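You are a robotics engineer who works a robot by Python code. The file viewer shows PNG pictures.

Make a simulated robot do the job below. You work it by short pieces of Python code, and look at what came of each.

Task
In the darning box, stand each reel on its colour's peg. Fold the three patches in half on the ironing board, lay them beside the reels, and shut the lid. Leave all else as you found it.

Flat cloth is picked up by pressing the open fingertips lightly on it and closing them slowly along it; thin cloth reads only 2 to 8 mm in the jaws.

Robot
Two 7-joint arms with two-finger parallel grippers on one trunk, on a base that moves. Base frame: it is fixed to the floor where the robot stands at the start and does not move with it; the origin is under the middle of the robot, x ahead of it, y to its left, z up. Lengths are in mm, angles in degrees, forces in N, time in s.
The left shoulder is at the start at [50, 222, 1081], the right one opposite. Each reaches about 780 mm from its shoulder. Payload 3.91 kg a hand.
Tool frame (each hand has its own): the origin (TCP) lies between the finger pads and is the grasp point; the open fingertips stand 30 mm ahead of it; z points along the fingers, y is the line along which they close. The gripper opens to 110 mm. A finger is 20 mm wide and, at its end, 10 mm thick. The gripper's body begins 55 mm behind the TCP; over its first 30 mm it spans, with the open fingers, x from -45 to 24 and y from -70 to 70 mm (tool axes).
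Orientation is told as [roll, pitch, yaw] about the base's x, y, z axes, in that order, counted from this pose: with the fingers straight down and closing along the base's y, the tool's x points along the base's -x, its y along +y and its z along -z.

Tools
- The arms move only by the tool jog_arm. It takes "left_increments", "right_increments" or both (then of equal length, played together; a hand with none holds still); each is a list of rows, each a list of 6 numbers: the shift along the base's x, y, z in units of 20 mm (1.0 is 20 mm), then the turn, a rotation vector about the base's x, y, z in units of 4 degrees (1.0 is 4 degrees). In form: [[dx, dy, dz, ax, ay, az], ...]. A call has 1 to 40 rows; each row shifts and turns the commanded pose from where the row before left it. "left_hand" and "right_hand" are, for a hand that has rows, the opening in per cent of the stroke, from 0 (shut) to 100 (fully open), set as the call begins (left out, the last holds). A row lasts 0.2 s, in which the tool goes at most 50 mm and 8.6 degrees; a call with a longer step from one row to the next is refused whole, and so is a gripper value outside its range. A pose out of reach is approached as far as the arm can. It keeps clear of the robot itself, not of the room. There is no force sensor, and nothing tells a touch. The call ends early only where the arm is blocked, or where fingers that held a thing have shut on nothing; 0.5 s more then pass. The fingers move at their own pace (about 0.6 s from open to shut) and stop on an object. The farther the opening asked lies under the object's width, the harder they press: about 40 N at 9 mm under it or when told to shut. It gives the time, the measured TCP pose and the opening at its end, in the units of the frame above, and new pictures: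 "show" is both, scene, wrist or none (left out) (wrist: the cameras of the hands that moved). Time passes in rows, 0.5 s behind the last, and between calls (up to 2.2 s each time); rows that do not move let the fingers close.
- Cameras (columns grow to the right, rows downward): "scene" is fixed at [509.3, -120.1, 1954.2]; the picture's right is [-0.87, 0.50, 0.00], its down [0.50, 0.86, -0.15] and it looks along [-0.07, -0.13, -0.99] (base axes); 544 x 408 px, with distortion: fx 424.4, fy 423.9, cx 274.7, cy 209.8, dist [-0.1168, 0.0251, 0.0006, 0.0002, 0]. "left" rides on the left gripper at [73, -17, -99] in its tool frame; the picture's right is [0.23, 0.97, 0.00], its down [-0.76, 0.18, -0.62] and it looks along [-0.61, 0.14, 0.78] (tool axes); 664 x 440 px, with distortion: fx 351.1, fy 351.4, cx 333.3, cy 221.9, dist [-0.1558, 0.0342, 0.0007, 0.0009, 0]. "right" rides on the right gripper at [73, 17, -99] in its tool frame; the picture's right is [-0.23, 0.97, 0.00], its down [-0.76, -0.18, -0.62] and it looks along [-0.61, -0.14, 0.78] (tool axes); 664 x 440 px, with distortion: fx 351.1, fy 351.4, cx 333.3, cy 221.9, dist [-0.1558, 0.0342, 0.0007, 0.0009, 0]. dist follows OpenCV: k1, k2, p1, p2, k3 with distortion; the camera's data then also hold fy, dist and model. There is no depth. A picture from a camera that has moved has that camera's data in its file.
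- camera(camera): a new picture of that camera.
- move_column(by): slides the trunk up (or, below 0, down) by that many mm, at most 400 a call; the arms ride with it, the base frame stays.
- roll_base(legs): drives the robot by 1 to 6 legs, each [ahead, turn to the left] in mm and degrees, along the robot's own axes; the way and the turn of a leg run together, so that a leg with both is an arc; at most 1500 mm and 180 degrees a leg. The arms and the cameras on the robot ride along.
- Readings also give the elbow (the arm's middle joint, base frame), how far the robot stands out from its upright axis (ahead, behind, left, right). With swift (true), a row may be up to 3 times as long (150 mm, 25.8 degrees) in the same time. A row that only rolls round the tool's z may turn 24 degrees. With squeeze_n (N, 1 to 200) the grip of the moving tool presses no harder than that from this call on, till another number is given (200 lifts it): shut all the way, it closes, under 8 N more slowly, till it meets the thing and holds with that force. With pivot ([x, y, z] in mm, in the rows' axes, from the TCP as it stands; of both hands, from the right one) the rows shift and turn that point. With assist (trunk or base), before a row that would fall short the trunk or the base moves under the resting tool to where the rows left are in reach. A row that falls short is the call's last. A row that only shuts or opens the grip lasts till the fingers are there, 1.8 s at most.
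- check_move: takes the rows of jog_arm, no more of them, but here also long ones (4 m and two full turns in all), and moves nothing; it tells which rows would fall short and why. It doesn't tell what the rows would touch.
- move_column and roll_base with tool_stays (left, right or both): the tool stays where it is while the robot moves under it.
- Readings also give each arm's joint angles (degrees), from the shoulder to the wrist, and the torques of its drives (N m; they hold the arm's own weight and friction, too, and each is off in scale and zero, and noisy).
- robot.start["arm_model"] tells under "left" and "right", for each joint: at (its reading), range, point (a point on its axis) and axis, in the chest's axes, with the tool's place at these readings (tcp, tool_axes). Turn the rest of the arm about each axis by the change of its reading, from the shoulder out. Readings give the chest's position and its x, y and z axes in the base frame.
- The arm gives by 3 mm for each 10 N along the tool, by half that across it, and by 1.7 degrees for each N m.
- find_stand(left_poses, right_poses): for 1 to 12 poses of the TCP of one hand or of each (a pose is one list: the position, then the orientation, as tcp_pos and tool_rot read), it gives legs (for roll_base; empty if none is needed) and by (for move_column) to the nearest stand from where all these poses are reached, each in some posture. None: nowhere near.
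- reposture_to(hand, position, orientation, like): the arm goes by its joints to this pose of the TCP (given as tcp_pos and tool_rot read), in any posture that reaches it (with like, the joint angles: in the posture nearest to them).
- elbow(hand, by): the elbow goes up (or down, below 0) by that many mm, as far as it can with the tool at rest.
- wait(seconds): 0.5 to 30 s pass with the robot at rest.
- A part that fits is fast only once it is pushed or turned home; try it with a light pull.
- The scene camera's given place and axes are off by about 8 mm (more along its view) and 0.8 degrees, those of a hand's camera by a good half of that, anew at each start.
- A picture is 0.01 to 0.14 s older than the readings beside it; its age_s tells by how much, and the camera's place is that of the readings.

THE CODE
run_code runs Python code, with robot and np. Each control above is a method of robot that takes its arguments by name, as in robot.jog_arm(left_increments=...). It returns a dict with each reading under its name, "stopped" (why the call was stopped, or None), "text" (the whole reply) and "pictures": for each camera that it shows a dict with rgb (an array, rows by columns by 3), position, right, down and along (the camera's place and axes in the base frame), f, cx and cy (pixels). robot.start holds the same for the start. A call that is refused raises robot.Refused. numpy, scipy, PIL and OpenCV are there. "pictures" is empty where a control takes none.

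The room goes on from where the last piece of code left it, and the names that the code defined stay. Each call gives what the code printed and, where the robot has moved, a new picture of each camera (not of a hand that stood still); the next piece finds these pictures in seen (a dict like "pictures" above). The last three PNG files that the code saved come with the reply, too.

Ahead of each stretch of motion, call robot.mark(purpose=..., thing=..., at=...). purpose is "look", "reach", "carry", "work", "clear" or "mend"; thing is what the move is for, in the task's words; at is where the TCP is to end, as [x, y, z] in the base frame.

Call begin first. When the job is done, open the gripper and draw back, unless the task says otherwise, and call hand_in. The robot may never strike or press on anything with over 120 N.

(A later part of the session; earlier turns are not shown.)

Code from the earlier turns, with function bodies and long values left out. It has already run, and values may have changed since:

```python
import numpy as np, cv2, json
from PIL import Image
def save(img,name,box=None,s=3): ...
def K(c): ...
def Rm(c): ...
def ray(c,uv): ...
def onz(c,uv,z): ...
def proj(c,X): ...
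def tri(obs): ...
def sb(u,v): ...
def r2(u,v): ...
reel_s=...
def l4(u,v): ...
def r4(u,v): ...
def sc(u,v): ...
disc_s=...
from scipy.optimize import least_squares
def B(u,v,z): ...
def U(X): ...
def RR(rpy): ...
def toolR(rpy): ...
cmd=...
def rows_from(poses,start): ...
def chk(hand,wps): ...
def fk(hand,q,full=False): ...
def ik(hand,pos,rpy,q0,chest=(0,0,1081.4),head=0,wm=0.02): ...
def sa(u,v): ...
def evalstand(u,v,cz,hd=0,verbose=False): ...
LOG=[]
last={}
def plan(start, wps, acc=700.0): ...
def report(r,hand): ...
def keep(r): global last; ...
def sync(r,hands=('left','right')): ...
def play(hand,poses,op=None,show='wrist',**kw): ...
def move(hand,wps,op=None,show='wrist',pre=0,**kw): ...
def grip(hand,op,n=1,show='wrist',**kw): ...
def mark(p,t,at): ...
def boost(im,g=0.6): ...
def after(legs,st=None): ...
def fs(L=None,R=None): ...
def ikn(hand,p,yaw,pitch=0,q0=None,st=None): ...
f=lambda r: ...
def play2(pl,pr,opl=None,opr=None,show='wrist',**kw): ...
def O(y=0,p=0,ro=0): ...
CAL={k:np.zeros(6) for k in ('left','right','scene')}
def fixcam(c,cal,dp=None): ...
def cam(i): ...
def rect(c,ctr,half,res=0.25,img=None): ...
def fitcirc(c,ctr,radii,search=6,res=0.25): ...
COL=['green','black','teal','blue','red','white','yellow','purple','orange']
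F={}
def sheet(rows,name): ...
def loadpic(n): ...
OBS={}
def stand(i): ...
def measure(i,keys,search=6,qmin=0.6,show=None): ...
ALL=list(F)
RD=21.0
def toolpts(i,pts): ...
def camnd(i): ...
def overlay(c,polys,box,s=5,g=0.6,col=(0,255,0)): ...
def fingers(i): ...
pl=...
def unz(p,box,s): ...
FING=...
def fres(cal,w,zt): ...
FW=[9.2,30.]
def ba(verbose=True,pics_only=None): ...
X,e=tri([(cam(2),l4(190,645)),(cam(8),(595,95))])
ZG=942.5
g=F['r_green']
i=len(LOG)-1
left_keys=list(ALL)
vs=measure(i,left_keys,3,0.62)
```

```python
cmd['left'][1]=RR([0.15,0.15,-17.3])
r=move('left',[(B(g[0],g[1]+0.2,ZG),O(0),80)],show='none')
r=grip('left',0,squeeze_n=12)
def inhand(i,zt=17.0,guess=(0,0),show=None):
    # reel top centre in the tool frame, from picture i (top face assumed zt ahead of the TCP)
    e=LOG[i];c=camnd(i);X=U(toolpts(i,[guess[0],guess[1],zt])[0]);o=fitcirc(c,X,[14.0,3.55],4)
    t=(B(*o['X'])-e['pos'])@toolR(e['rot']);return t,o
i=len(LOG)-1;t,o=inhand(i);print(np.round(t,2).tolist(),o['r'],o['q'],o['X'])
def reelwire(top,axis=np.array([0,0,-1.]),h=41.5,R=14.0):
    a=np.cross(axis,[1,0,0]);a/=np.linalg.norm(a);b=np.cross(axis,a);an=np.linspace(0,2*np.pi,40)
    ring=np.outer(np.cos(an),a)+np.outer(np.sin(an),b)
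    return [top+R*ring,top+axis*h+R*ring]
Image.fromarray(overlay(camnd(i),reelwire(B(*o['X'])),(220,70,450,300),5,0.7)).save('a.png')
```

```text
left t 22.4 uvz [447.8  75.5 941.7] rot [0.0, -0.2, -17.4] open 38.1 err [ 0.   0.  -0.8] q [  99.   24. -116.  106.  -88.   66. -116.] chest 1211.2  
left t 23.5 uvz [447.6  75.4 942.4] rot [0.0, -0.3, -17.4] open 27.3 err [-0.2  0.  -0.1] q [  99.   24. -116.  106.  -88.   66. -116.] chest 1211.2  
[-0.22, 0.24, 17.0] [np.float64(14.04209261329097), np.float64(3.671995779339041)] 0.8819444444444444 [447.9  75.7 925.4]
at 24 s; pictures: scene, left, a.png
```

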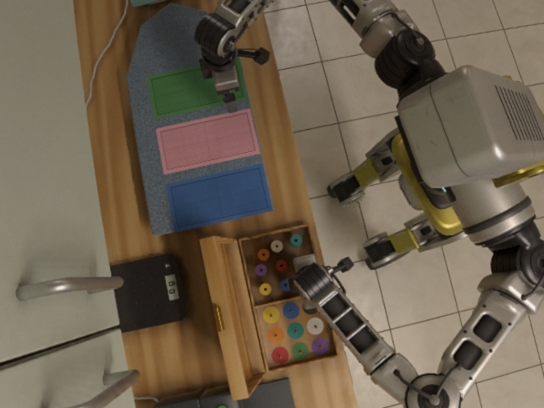

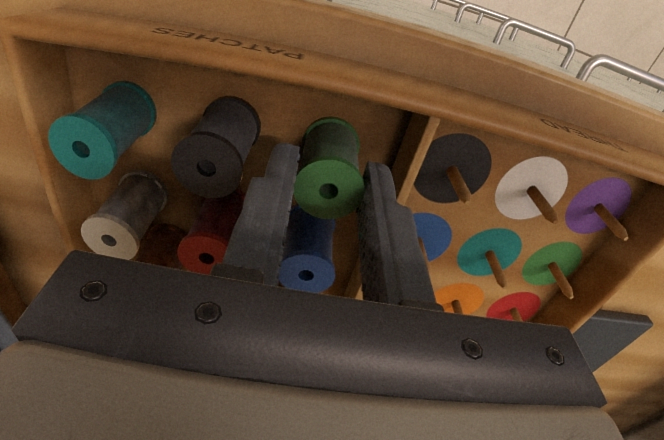

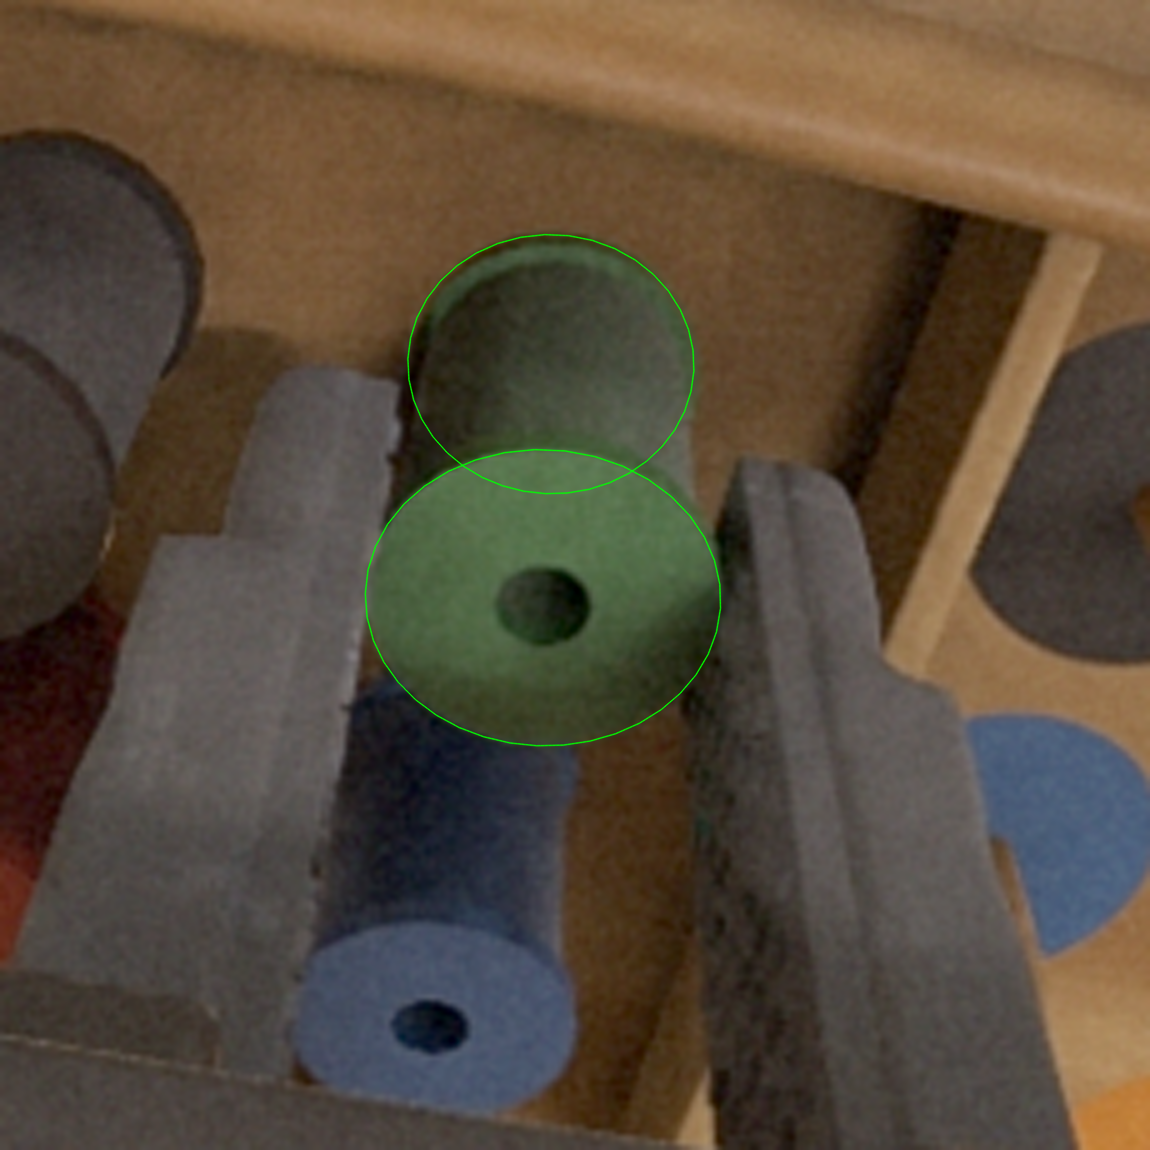

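```python
cmd['left'][1]=RR([0.05,-0.05,-17.35])
ZH=977.5;ZC=1000
def carry(k,yaw=0,zc=ZC):
    d=F['d_'+k];p=U(cmd['left'][0]);mark('carry',k+' reel to its peg',B(d[0],d[1],ZG+3))
    r=move('left',[(B(p[0],p[1],zc+8),cmd['left'][1],160,16),(B(d[0],d[1],zc+2),O(yaw),220,20),(B(d[0],d[1],ZH),O(yaw),90)])
    return align(k)
done=[]
def align(k):
    i=len(LOG)-1;t,o=inhand(i);c=camnd(i);ds=[]
    for kk in COL:
        if kk in done: continue
        X=F['d_'+kk];px=proj(c,B(*X))
        if not(10<px[0]<654 and 10<px[1]<300): continue
        q=fitcirc(c,X,[RD],3)
        if q and q['q']>0.55: ds.append(q['X']-X)
    off=np.median(ds,0) if ds else np.zeros(3)
    err=o['X']-(F['d_'+k]+off);print('in hand',np.round(t,2).tolist(),'r %.2f q %.2f'%(o['r'][0],o['q']),'discs',len(ds),np.round(off,2).tolist(),'reel-peg',np.round(err[:2],2).tolist())
    d=F['d_'+k]+off
    Image.fromarray(overlay(c,reelwire(B(*o['X']),h=40.5)+[np.array([B(*d),B(d[0],d[1],d[2]+29)])],(220,50,450,280),4,0.7)).save('a.png')
    return err
err=carry('green')
```

```text
left t 25.5 uvz [497.6 241.5 977.6] rot [-0.1, -0.1, -17.4] open 27.3 err [0.4 1.  0.1] q [ 102.   42. -115.   91.  -81.   73. -149.] chest 1211.1  
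in hand [-0.32, 0.39, 17.0] r 13.94 q 0.82 discs 6 [-0.16, 0.36, 0.0] reel-peg [0.56, 1.02]
at 26 s; pictures: scene, left, a.png
```

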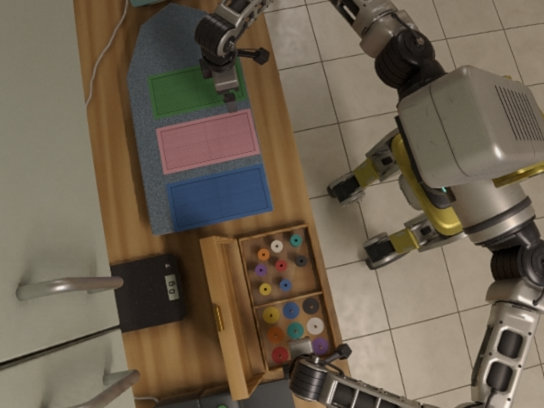

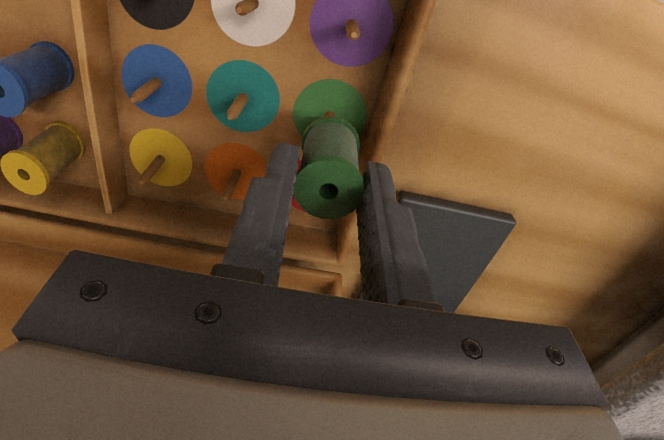

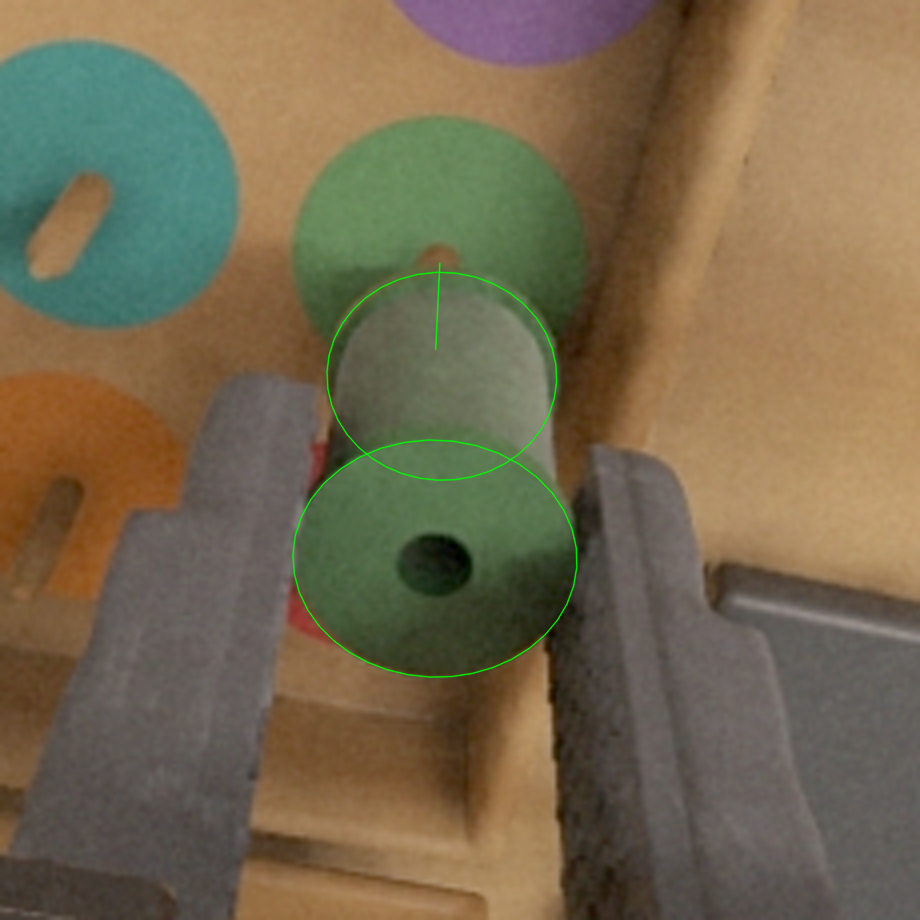

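```python
def insert(k,err,dz=3.0):
    p=U(cmd['left'][0]);tr=U(last['left_tcp_pos'])-p;q=p[:2]-(err[:2]-0.5*tr[:2]);R_=cmd['left'][1]
    r=move('left',[(B(q[0],q[1],ZH-4),R_,40,2),(B(q[0],q[1],ZG+dz),R_,55)])
    i=len(LOG)-1;t,o=inhand(i);print('inserted: in hand',np.round(t,2).tolist(),'r %.2f q %.2f'%(o['r'][0],o['q']),'top-peg',np.round(o['X']-F['d_'+k],2).tolist())
    Image.fromarray(overlay(camnd(i),reelwire(B(*o['X']),h=40.5),(220,50,450,280),4,0.7)).save('b.png')
    return t,o
t,o=insert('green',err)
```

```text
left t 26.7 uvz [496.5 240.  945.5] rot [-0.1, -0.2, -17.4] open 27.3 err [-0.5  0.2  0. ] q [  98.   41. -116.   90.  -84.   69. -148.] chest 1211.1  
inserted: in hand [-0.31, 0.38, 17.0] r 13.94 q 0.85 top-peg [-0.68, -0.13, 44.53]
at 27 s; pictures: scene, left, b.png
```

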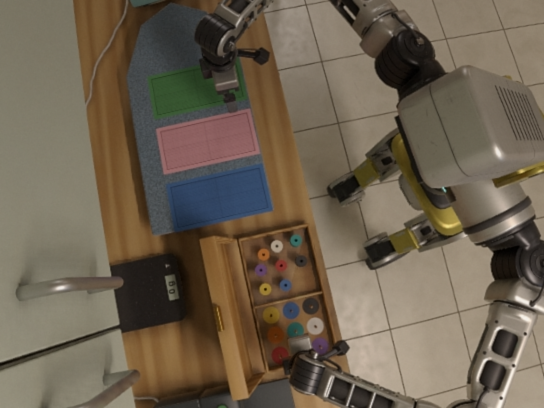

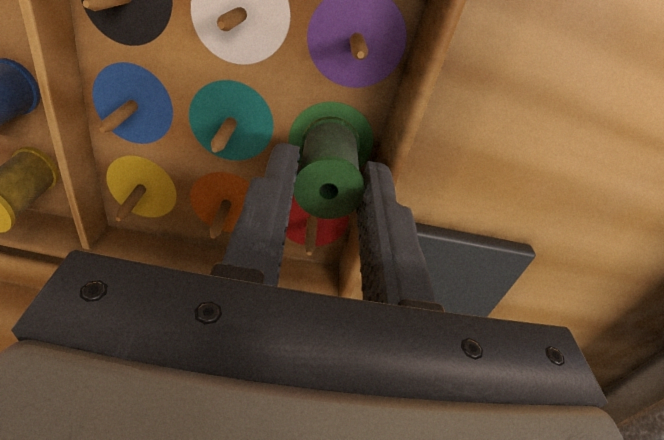

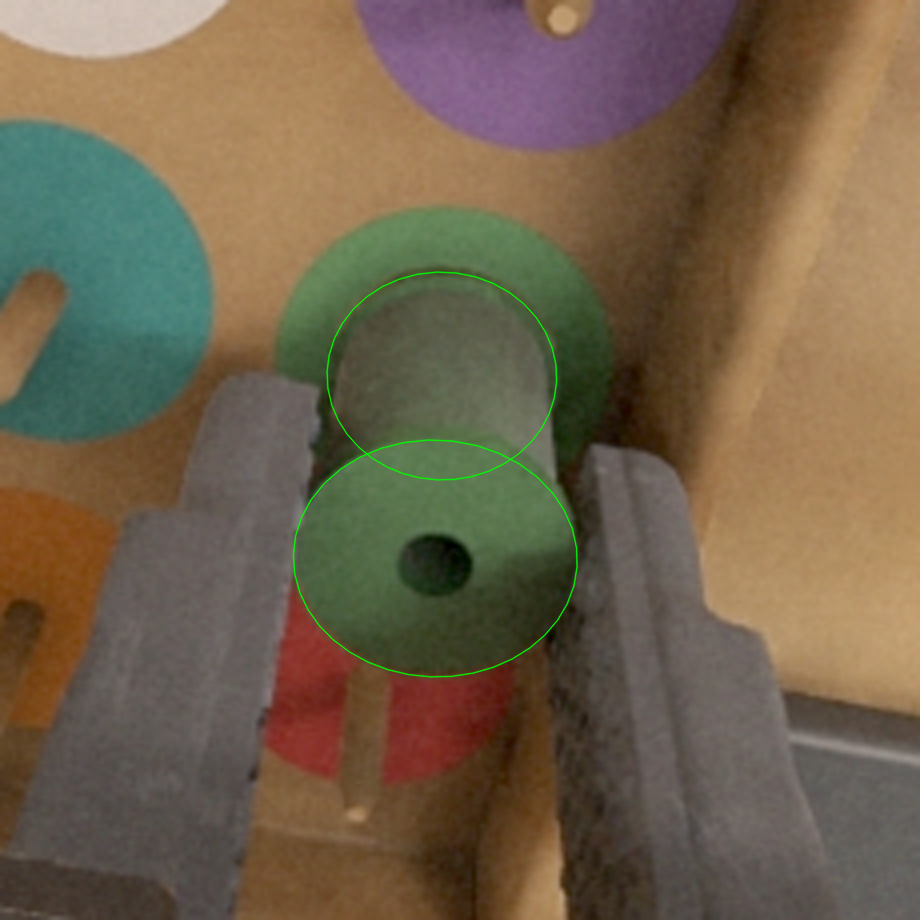

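```python
def fetch(k,yaw=0):
    g=F['r_'+k];p=U(cmd['left'][0]);R_=cmd['left'][1]
    mark('clear',done[-1]+' reel',B(p[0],p[1],p[2]))
    r=grip('left',38,show='none')
    assert r['left_opening']>35
    mark('reach',k+' reel',B(g[0],g[1],ZG))
    r=move('left',[(B(p[0],p[1],985),R_,140,16),(B(g[0],g[1],985),O(yaw),220,18),(B(g[0],g[1],ZG+0.3),O(yaw),80)])
    i=len(LOG)-1;t,o=inhand(i,zt=U(r['left_tcp_pos'])[2]-g[2]);print('before closing',np.round(t,2).tolist(),round(o['q'],2))
    assert not r['stopped'] and np.abs(t[:2]).max()<3
    r=grip('left',0,squeeze_n=12,show='none')
    assert 25<r['left_opening']<30
def cycle(k,yaw=0):
    fetch(k,yaw);err=carry(k)
    assert np.abs(err[:2]).max()<2.5
    t,o=insert(k,err)
    assert np.abs(t[:2]).max()<2 and abs(o['r'][0]-14)<0.3
    done.append(k)
done.append('green')
cycle('blue')
```

```text
left t 27.3 uvz [496.3 239.5 946. ] rot [-0.1, -0.1, -17.4] open 38.1 err [-0.8 -0.2  0.5] q [  98.   41. -116.   90.  -84.   69. -148.] chest 1211.1  
left t 29.3 uvz [497.4  75.9 942.3] rot [0.0, -0.1, -17.4] open 38.1 err [-0.3  0.7 -0.5] q [  97.   20. -114.   92.  -84.   68. -125.] chest 1212.2  
before closing [-0.38, -0.12, 16.79] 0.92
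left t 30.4 uvz [497.4  75.9 942.1] rot [0.0, -0.2, -17.4] open 27.3 err [-0.3  0.7 -0.7] q [  97.   20. -114.   92.  -84.   68. -125.] chest 1212.2  
left t 32.0 uvz [497.4 141.  977.2] rot [-0.1, -0.1, -17.4] open 27.3 err [-0.1  0.8 -0.3] q [ 101.   30. -114.   95.  -82.   71. -134.] chest 1211.8  
in hand [-0.75, 0.42, 17.0] r 13.98 q 0.83 discs 6 [-0.14, 0.52, 0.0] reel-peg [0.61, 0.64]
left t 33.1 uvz [496.6 140.7 945.4] rot [0.0, -0.2, -17.4] open 27.3 err [-0.1  0.7 -0.1] q [  98.   29. -115.   94.  -84.   68. -133.] chest 1211.8  
inserted: in hand [-0.62, 0.5, 17.0] r 13.96 q 0.89 top-peg [-0.37, 0.94, 44.43]
at 33 s; pictures: scene, left, a.png, b.png
```

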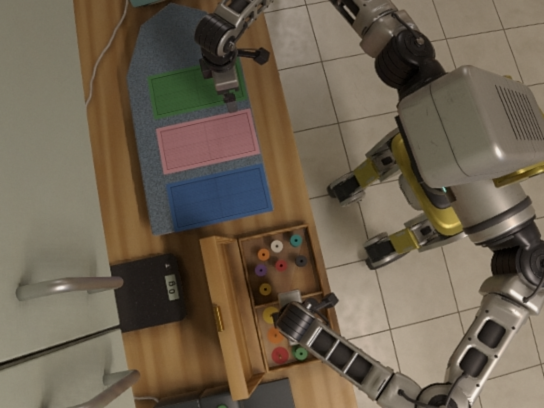

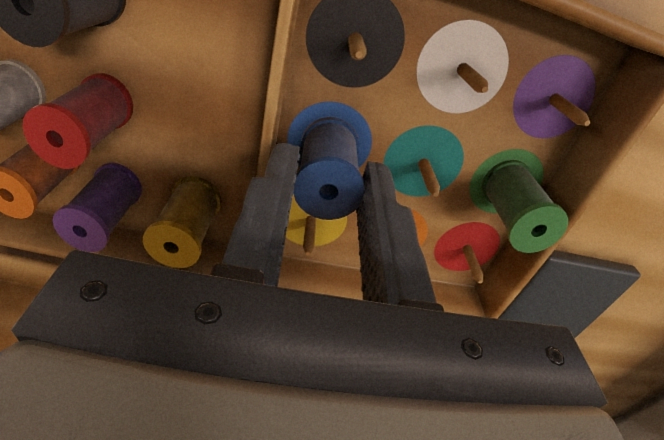

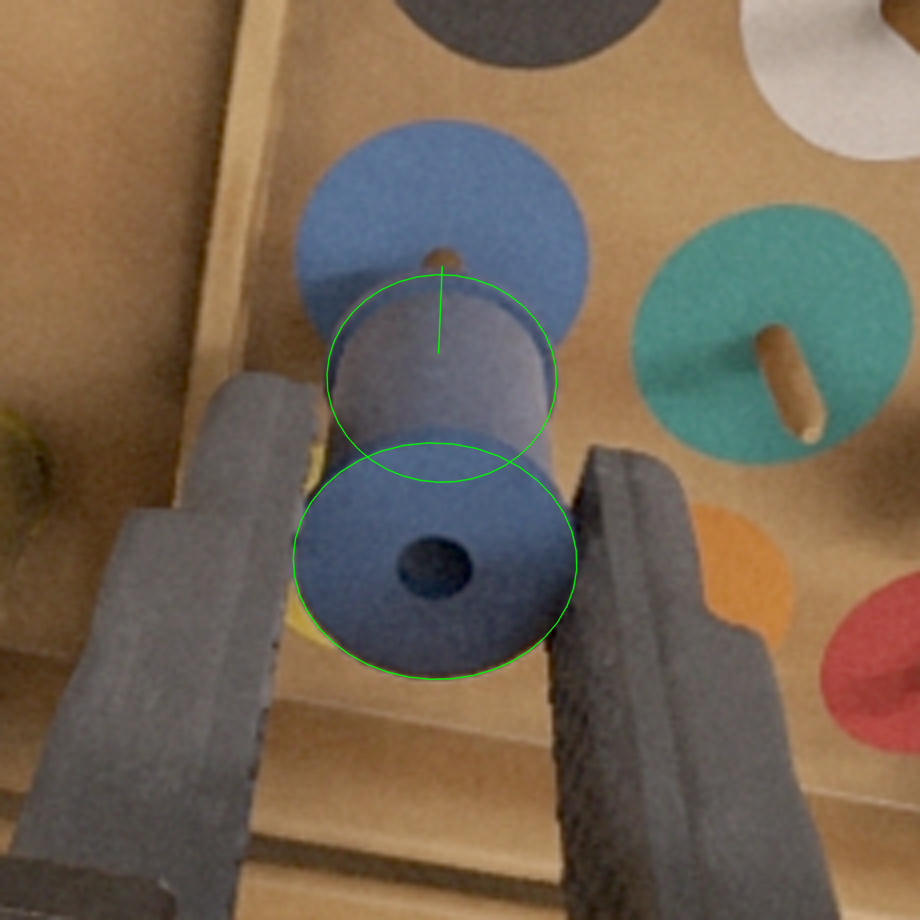

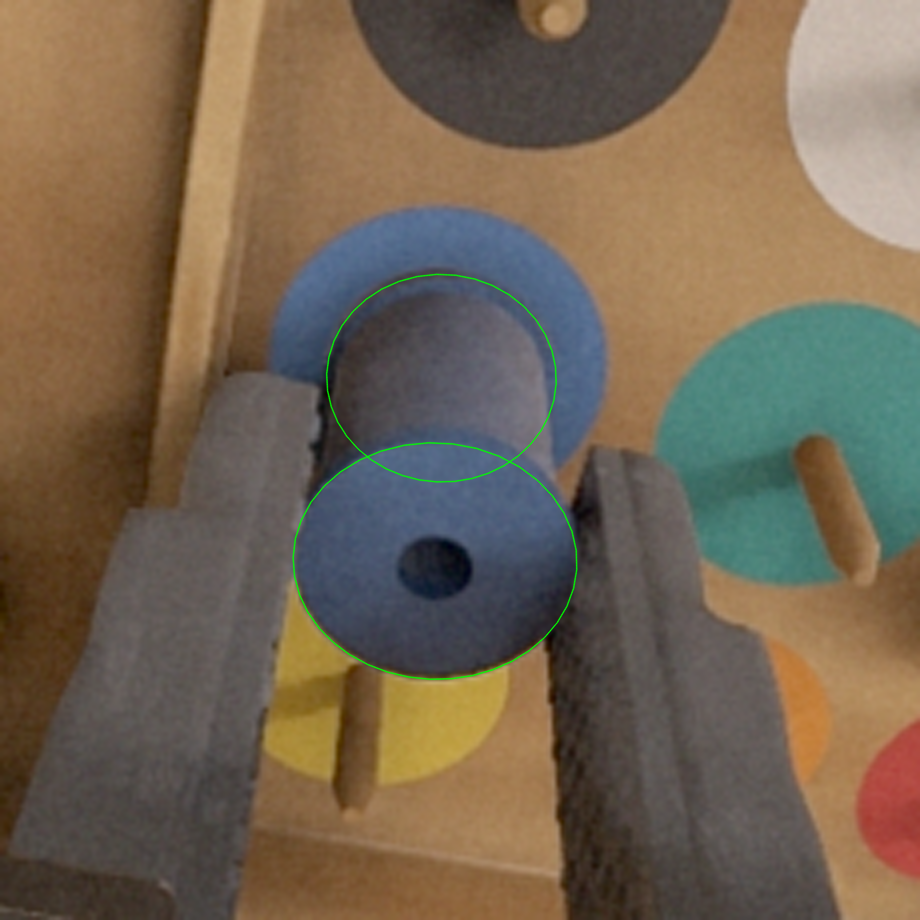

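```python
cycle('yellow');cycle('black')
```

```text
left t 33.7 uvz [496.8 140.6 945.4] rot [0.0, -0.2, -17.4] open 38.1 err [ 0.   0.6 -0.1] q [  98.   29. -115.   94.  -84.   68. -133.] chest 1211.8  
left t 35.5 uvz [546.9  74.1 942.4] rot [0.0, -0.2, -17.4] open 38.1 err [-0.2  0.1 -0.4] q [  94.   14. -112.   77.  -81.   70. -134.] chest 1212.4  
before closing [-0.24, 0.65, 16.89] 0.93
left t 36.7 uvz [546.9  74.1 942.4] rot [0.0, -0.2, -17.4] open 27.3 err [-0.2  0.1 -0.4] q [  94.   14. -112.   77.  -81.   70. -134.] chest 1212.4  
left t 38.3 uvz [547.6 140.8 977. ] rot [-0.1, -0.2, -17.4] open 27.3 err [-0.1  0.5 -0.5] q [  98.   24. -111.   80.  -80.   74. -141.] chest 1212.4  
in hand [-0.43, 0.47, 17.0] r 13.96 q 0.83 discs 4 [-0.09, 0.64, 0.0] reel-peg [0.33, 0.29]
left t 39.5 uvz [547.7 140.5 944.5] rot [0.0, -0.2, -17.4] open 27.3 err [ 0.3  0.2 -1. ] q [  95.   22. -114.   78.  -80.   70. -142.] chest 1210.9  
inserted: in hand [-0.35, 0.38, 17.0] r 13.98 q 0.90 top-peg [0.24, 0.58, 43.53]
left t 40.1 uvz [547.1 140.3 945. ] rot [0.0, -0.2, -17.4] open 38.1 err [-0.3  0.2 -0.5] q [  95.   22. -114.   78.  -80.   70. -141.] chest 1210.9  
left t 42.2 uvz [447.7  27.8 941.8] rot [0.0, -0.2, -17.3] open 38.1 err [-0.   0.5 -1. ] q [  98.   16. -115.  103.  -87.   66. -110.] chest 1211.4  
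before closing [-0.06, -0.17, 16.29] 0.88
left t 43.3 uvz [447.6  27.7 942.3] rot [0.0, -0.2, -17.3] open 27.3 err [-0.1  0.4 -0.5] q [  98.   16. -115.  103.  -87.   67. -110.] chest 1211.3  
left t 45.1 uvz [447.7 140.5 976.8] rot [-0.1, -0.2, -17.4] open 27.3 err [ 0.1  0.3 -0.7] q [ 103.   36. -115.  108.  -85.   70. -126.] chest 1211.9  
in hand [-0.5, 0.45, 17.0] r 13.94 q 0.72 discs 3 [-0.12, 0.54, 0.0] reel-peg [0.75, 0.17]
left t 46.3 uvz [446.8 140.7 944.6] rot [0.0, -0.2, -17.3] open 27.3 err [ 0.   0.6 -0.9] q [ 100.   35. -117.  107.  -89.   67. -125.] chest 1211.9  
inserted: in hand [-0.54, 0.42, 17.0] r 13.98 q 0.83 top-peg [-0.25, 0.96, 43.63]
at 46 s; pictures: scene, left, a.png, b.png
```

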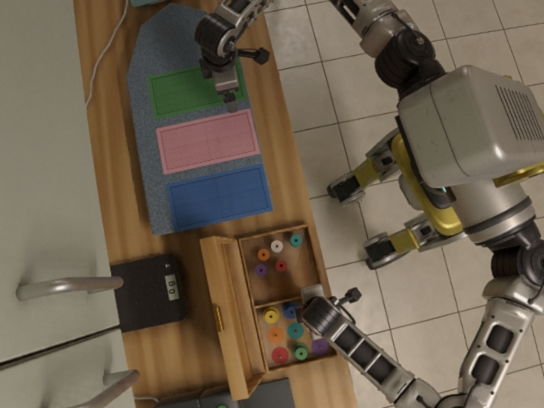

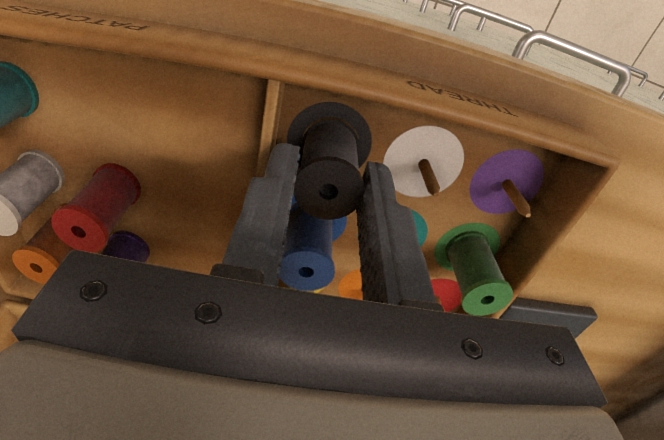

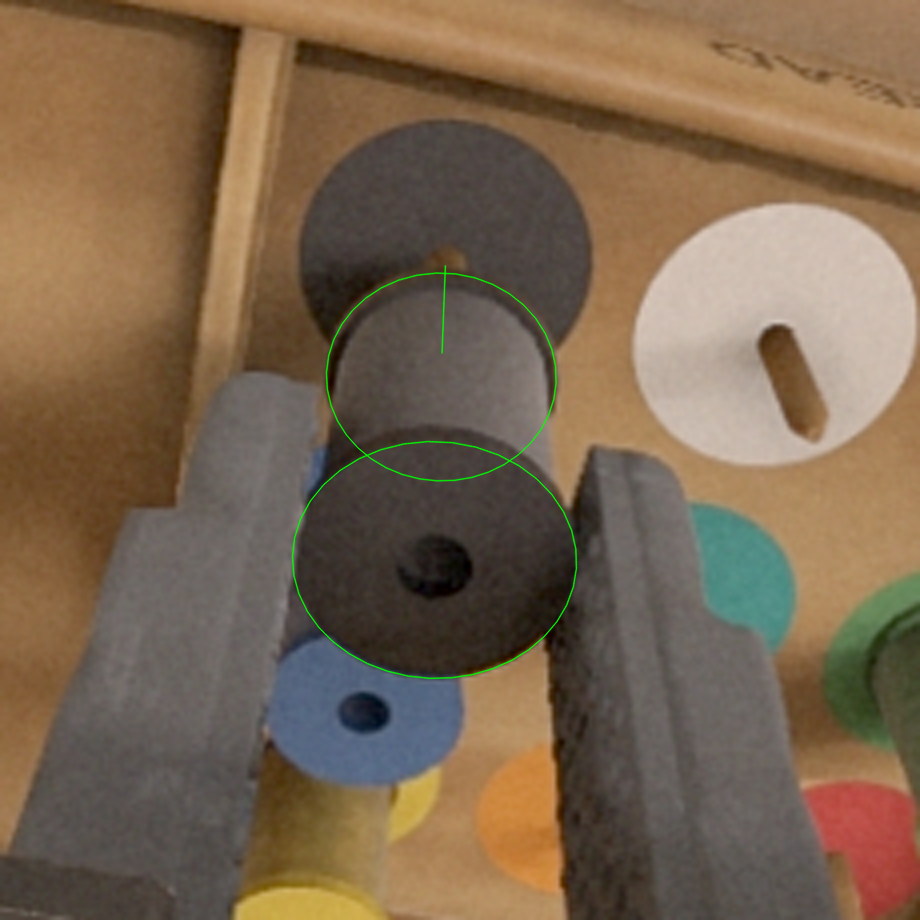

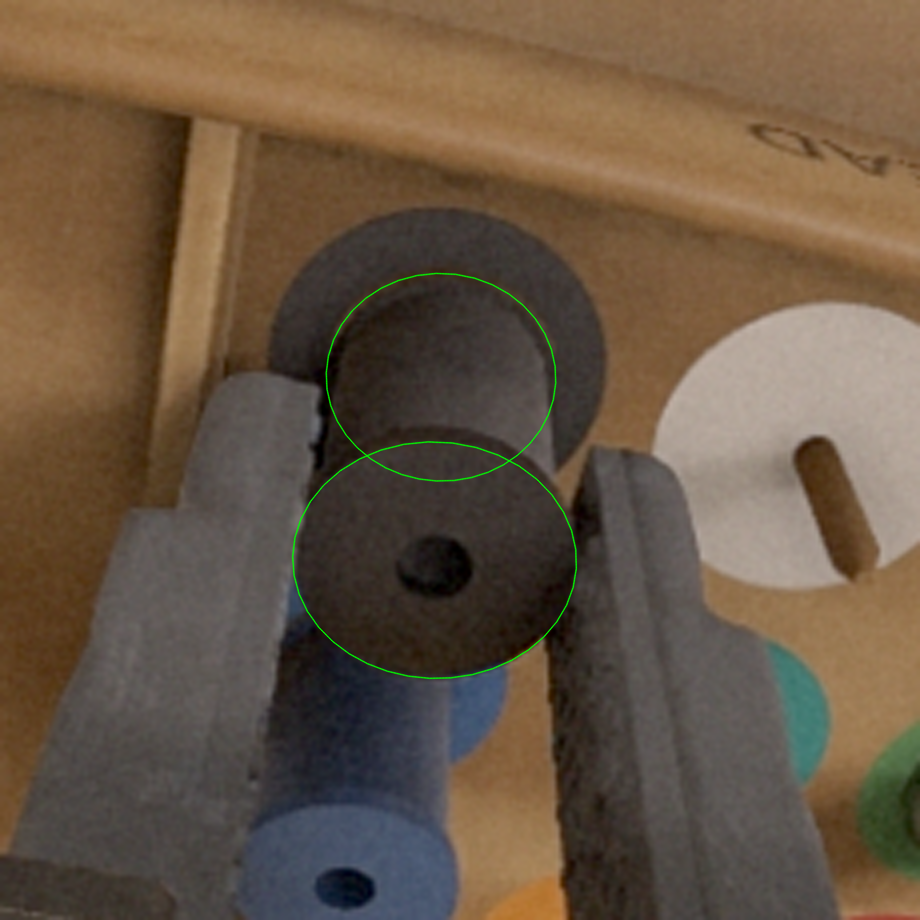

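```python
cycle('red');cycle('teal')
```

```text
left t 46.8 uvz [446.9 140.8 944.9] rot [0.0, -0.2, -17.3] open 38.1 err [ 0.1  0.6 -0.6] q [ 100.   35. -117.  107.  -89.   67. -125.] chest 1211.9  
left t 48.8 uvz [497.7  27.4 942.6] rot [0.0, -0.1, -17.3] open 38.1 err [-0.2  0.3 -0.2] q [  96.   13. -113.   90.  -84.   69. -120.] chest 1212.3  
before closing [-0.28, 0.37, 17.09] 0.92
left t 50.0 uvz [497.6  27.5 942.6] rot [-0.1, -0.2, -17.3] open 27.3 err [-0.2  0.4 -0.2] q [  96.   13. -113.   90.  -84.   69. -120.] chest 1212.3  
left t 52.3 uvz [547.7 241.4 976.6] rot [-0.1, -0.1, -17.3] open 27.3 err [ 0.2  0.9 -0.9] q [  97.   33. -111.   75.  -79.   75. -156.] chest 1211.7  
in hand [-0.44, 0.45, 17.0] r 13.90 q 0.80 discs 2 [-0.22, 0.67, 0.0] reel-peg [0.6, 0.66]
left t 53.3 uvz [547.4 240.9 945.9] rot [-0.1, -0.2, -17.3] open 27.3 err [0.5 0.5 0.4] q [  94.   33. -112.   74.  -81.   72. -156.] chest 1211.7  
inserted: in hand [-0.51, 0.49, 17.0] r 14.03 q 0.83 top-peg [0.22, 0.87, 44.93]
left t 53.9 uvz [547.5 240.5 945.9] rot [0.0, -0.2, -17.3] open 38.1 err [0.5 0.1 0.4] q [  94.   33. -112.   74.  -81.   72. -155.] chest 1211.7  
left t 56.5 uvz [449.9 -24.3 945.8] rot [-0.3, -0.3, -17.3] open 38.1 err [ 0.3 -0.1  3. ] q [  97.    8. -112.   98.  -86.   68. -107.] chest 1211.4  
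before closing [0.4, 0.46, 20.28] 0.97
left t 57.7 uvz [450.  -23.6 942.7] rot [-0.3, -0.2, -17.4] open 27.3 err [ 0.6  0.6 -0.1] q [  97.    8. -112.   98.  -86.   68. -107.] chest 1211.1  
left t 59.9 uvz [497.8 191.4 977.1] rot [-0.4, -0.1, -17.4] open 27.3 err [ 0.6  1.1 -0.4] q [ 101.   37. -113.   93.  -82.   72. -141.] chest 1211.5  
in hand [0.37, 0.38, 17.0] r 13.88 q 0.83 discs 3 [-0.08, 0.38, 0.0] reel-peg [-0.02, 1.06]
left t 61.0 uvz [498.1 190.8 944.7] rot [-0.3, -0.1, -17.4] open 27.3 err [ 0.7  0.8 -0.8] q [  97.   36. -114.   92.  -85.   69. -141.] chest 1211.5  
inserted: in hand [0.43, 0.46, 17.0] r 13.88 q 0.86 top-peg [0.15, 0.92, 43.73]
at 61 s; pictures: scene, left, a.png, b.png
```

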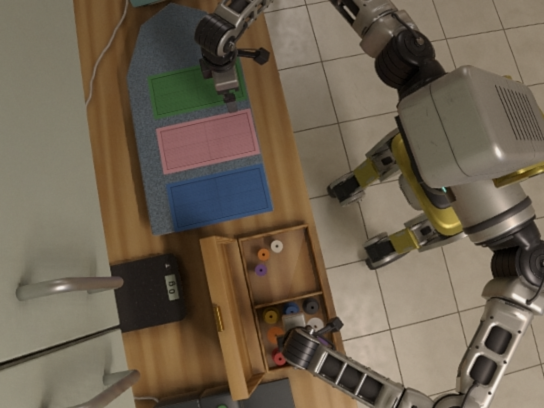

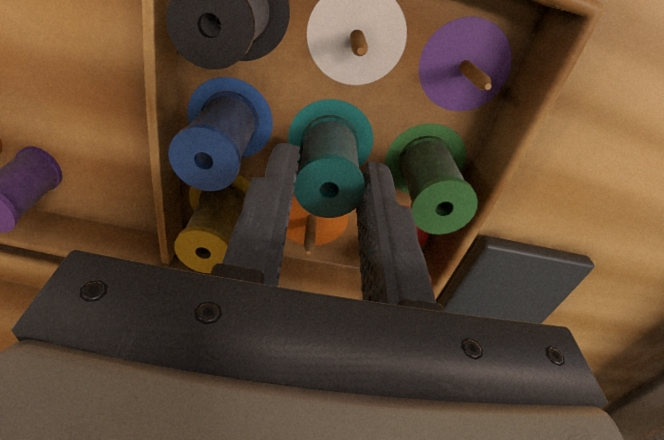

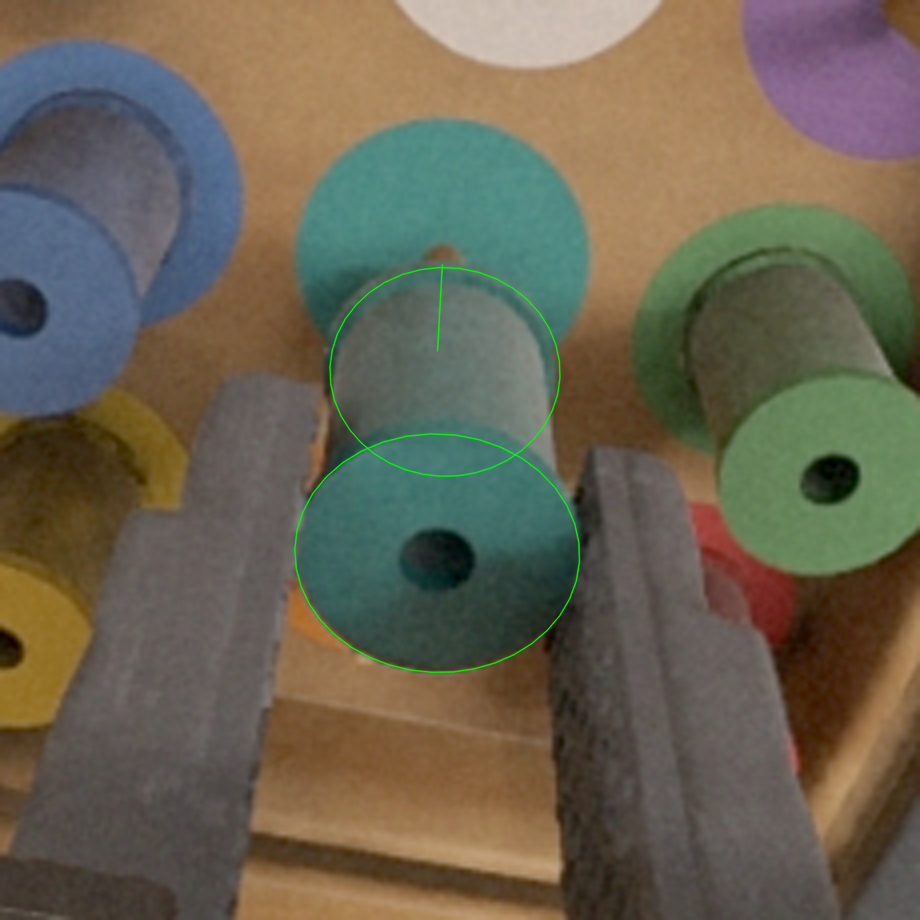

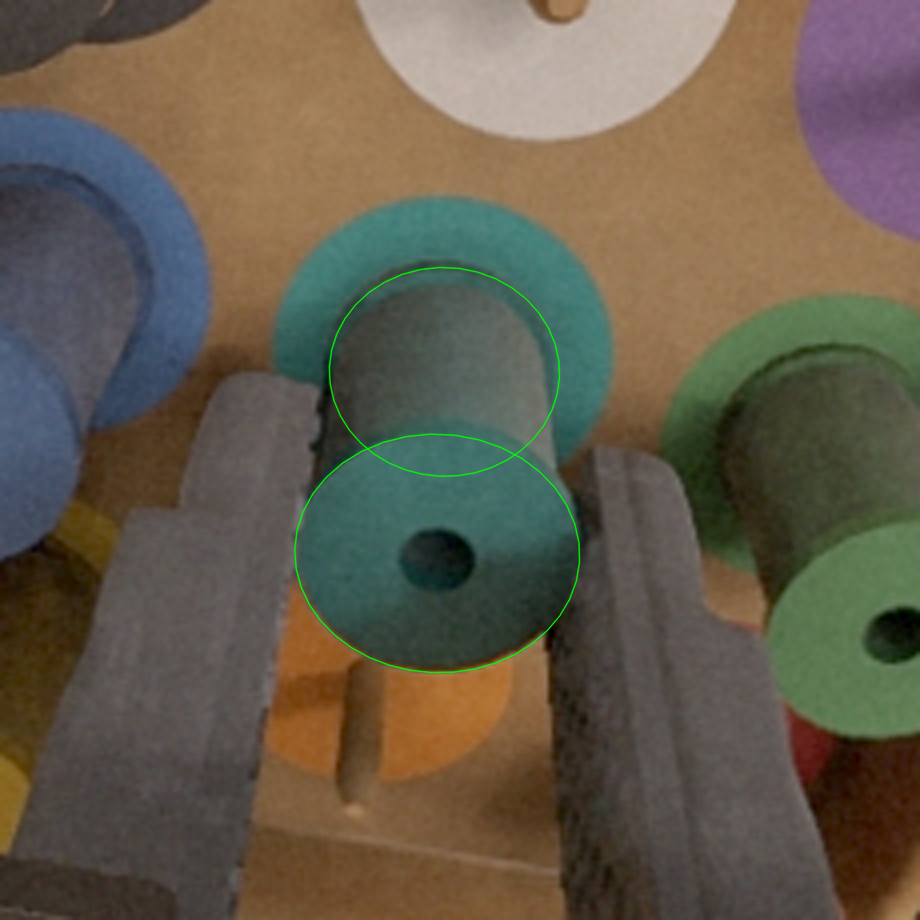

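```python
def fetch(k,yaw=0,op=38,dv=0):
    g=F['r_'+k]+np.array([0,dv,0]);p=U(cmd['left'][0]);R_=cmd['left'][1]
    mark('clear',done[-1]+' reel',B(p[0],p[1],p[2]))
    r=grip('left',op,show='none')
    assert r['left_opening']>33
    mark('reach',k+' reel',B(g[0],g[1],ZG))
    r=move('left',[(B(p[0],p[1],985),R_,140,16),(B(g[0],g[1],985),O(yaw),220,18),(B(g[0],g[1],ZG+0.3),O(yaw),80)])
    i=len(LOG)-1;t,o=inhand(i,zt=U(r['left_tcp_pos'])[2]-g[2]);print('before closing',np.round(t,2).tolist(),round(o['q'],2))
    assert not r['stopped'] and np.abs(t[:2]).max()<3
    r=grip('left',0,squeeze_n=12,show='none')
    assert 25<r['left_opening']<30
def cycle(k,yaw=0,**kw):
    fetch(k,yaw,**kw);err=carry(k)
    assert np.abs(err[:2]).max()<2.5
    t,o=insert(k,err)
    assert np.abs(t[:2]).max()<2 and abs(o['r'][0]-14)<0.3
    done.append(k)
cycle('white',op=36);cycle('orange',28,op=36)
```

```text
left t 61.5 uvz [498.1 190.8 944.6] rot [-0.3, -0.1, -17.4] open 36.0 err [ 0.7  0.9 -0.9] q [  97.   36. -114.   92.  -85.   69. -141.] chest 1211.5  
left t 63.7 uvz [498.4 -20.4 942.1] rot [-0.3, -0.1, -17.4] open 36.0 err [ 0.5  0.3 -0.7] q [  94.    6. -110.   86.  -84.   70. -116.] chest 1211.5  
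before closing [0.51, 0.45, 16.58] 0.9
left t 65.1 uvz [498.2 -20.1 942.1] rot [-0.3, -0.2, -17.3] open 27.6 err [ 0.4  0.6 -0.7] q [  94.    6. -110.   86.  -84.   70. -116.] chest 1211.5  
left t 67.4 uvz [447.9 190.7 977.2] rot [-0.3, -0.2, -17.4] open 27.6 err [ 0.5  0.4 -0.3] q [ 102.   44. -114.  107.  -86.   73. -134.] chest 1211.8  
in hand [-0.26, 0.47, 17.0] r 14.04 q 0.90 discs 2 [-0.02, 0.43, 0.0] reel-peg [0.68, 0.5]
left t 68.6 uvz [446.9 190.4 944.7] rot [-0.3, -0.2, -17.4] open 27.6 err [-0.1  0.5 -0.8] q [  99.   43. -116.  106.  -89.   68. -134.] chest 1212.2  
inserted: in hand [-0.13, 0.51, 17.0] r 14.09 q 0.92 top-peg [-0.52, 0.65, 43.73]
left t 68.9 uvz [446.8 190.3 944.7] rot [-0.3, -0.2, -17.4] open 35.3 err [-0.2  0.4 -0.8] q [  99.   43. -116.  106.  -89.   68. -134.] chest 1212.3  
left t 71.3 uvz [534.4  -7.3 942.1] rot [-0.5, 0.0, 10.7] open 35.3 err [ 1.   0.2 -0.7] q [  94.    4. -111.   76.  -81.   70.  -97.] chest 1210.9  
before closing [0.34, 0.69, 16.58] 0.94
left t 72.4 uvz [533.6  -7.3 942.2] rot [-0.5, -0.1, 10.7] open 26.2 err [ 0.2  0.5 -0.6] q [  94.    4. -111.   76.  -81.   70.  -97.] chest 1210.9  
left t 74.8 uvz [548.2 191.2 976.9] rot [-0.3, 0.0, -17.0] open 26.2 err [ 0.5  0.6 -0.6] q [  96.   29. -109.   78.  -81.   75. -148.] chest 1212.0  
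in hand [-0.64, 0.52, 17.0] r 13.95 q 0.74 discs 1 [-0.21, 0.66, 0.0] reel-peg [1.19, 0.48]
left t 75.8 uvz [546.9 190.9 944.4] rot [-0.2, 0.0, -17.0] open 26.2 err [ 0.2  0.5 -1.1] q [  93.   29. -110.   77.  -83.   72. -148.] chest 1212.0  
inserted: in hand [-0.44, 0.35, 17.0] r 14.04 q 0.81 top-peg [-0.49, 0.71, 43.43]
at 76 s; pictures: scene, left, a.png, b.png
```

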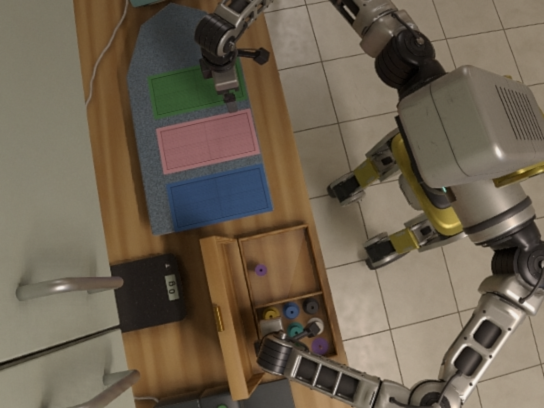

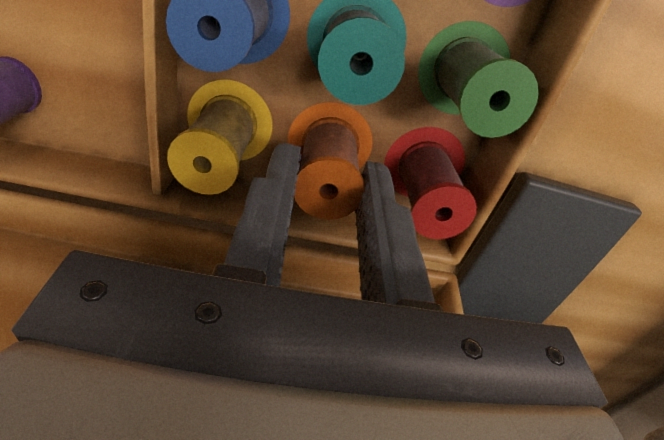

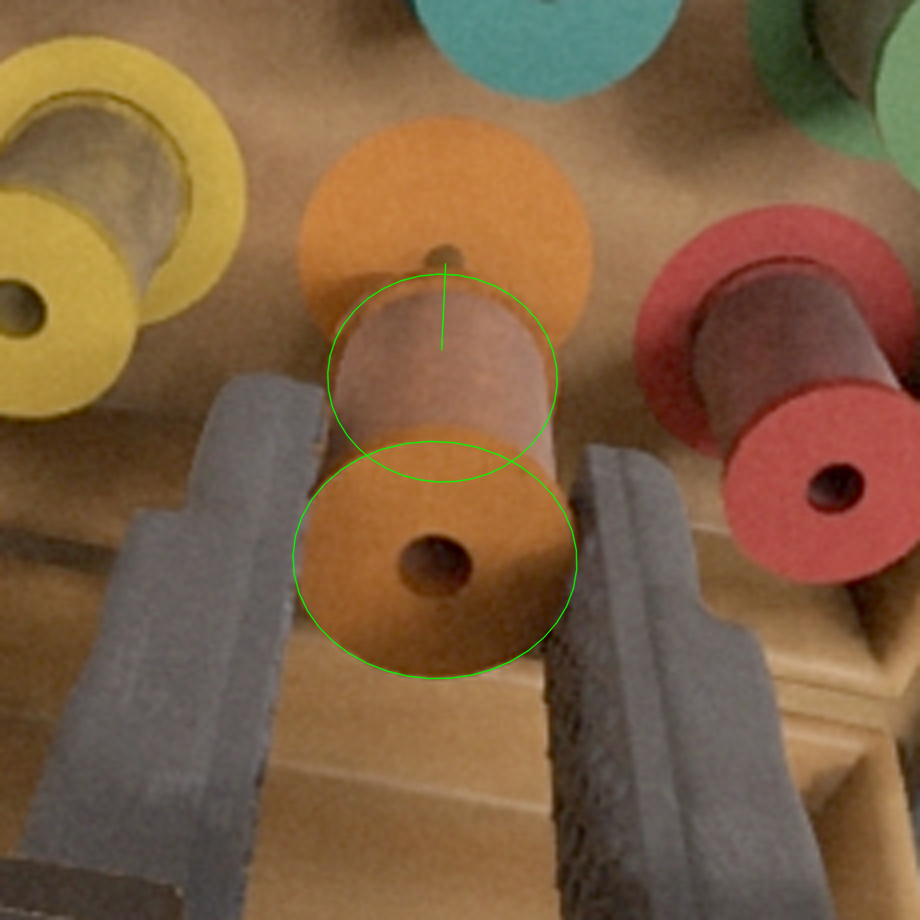

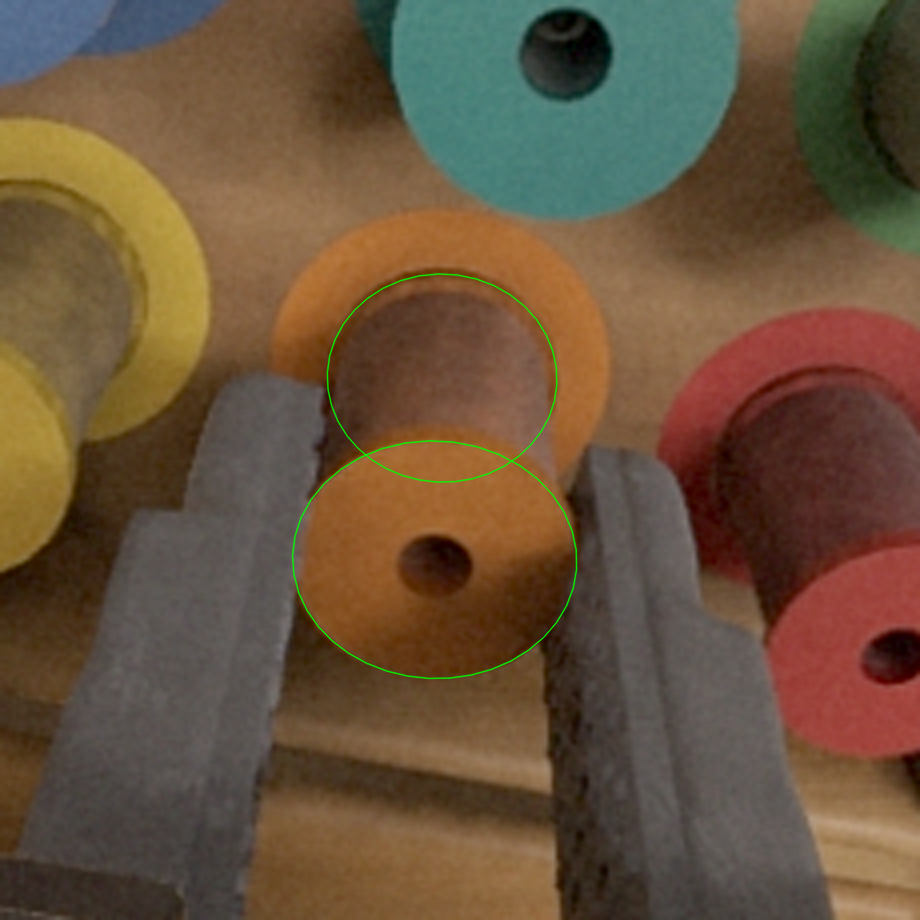

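```python
cycle('purple',op=37)
save(LOG[6]['c']['rgb'],'a.png',None,2);save(LOG[10]['c']['rgb'],'b.png',None,2);save(LOG[8]['c']['rgb'],'c.png',None,2)
```

```text
left t 76.4 uvz [546.9 190.8 944.6] rot [-0.2, 0.0, -17.4] open 37.4 err [ 0.2  0.4 -0.9] q [  93.   29. -110.   77.  -83.   72. -148.] chest 1212.0  
left t 78.5 uvz [548.4  27.6 941.7] rot [-0.2, 0.0, -17.4] open 37.4 err [ 0.5  0.3 -1.1] q [  92.    8. -109.   74.  -82.   72. -130.] chest 1211.8  
before closing [0.38, 0.5, 16.19] 0.92
left t 79.4 uvz [548.4  27.8 941.5] rot [-0.2, 0.0, -17.3] open 27.3 err [ 0.6  0.5 -1.3] q [  92.    8. -109.   74.  -82.   72. -130.] chest 1211.8  
left t 81.9 uvz [446.9 240.8 976.2] rot [-0.2, -0.1, -17.4] open 27.3 err [-0.4  0.6 -1.3] q [ 101.   50. -114.  104.  -86.   74. -143.] chest 1211.5  
in hand [0.15, 0.44, 17.0] r 14.05 q 0.82 discs 1 [0.01, 0.41, 0.0] reel-peg [-0.69, 0.47]
left t 83.0 uvz [447.8 241.1 946. ] rot [-0.2, 0.0, -17.4] open 27.3 err [0.2 1.  0.5] q [  98.   49. -114.  102.  -89.   70. -143.] chest 1211.6  
inserted: in hand [0.14, 0.35, 17.0] r 14.11 q 0.88 top-peg [0.17, 1.05, 45.03]
at 83 s; pictures: scene, left, a.png, b.png, c.png
```

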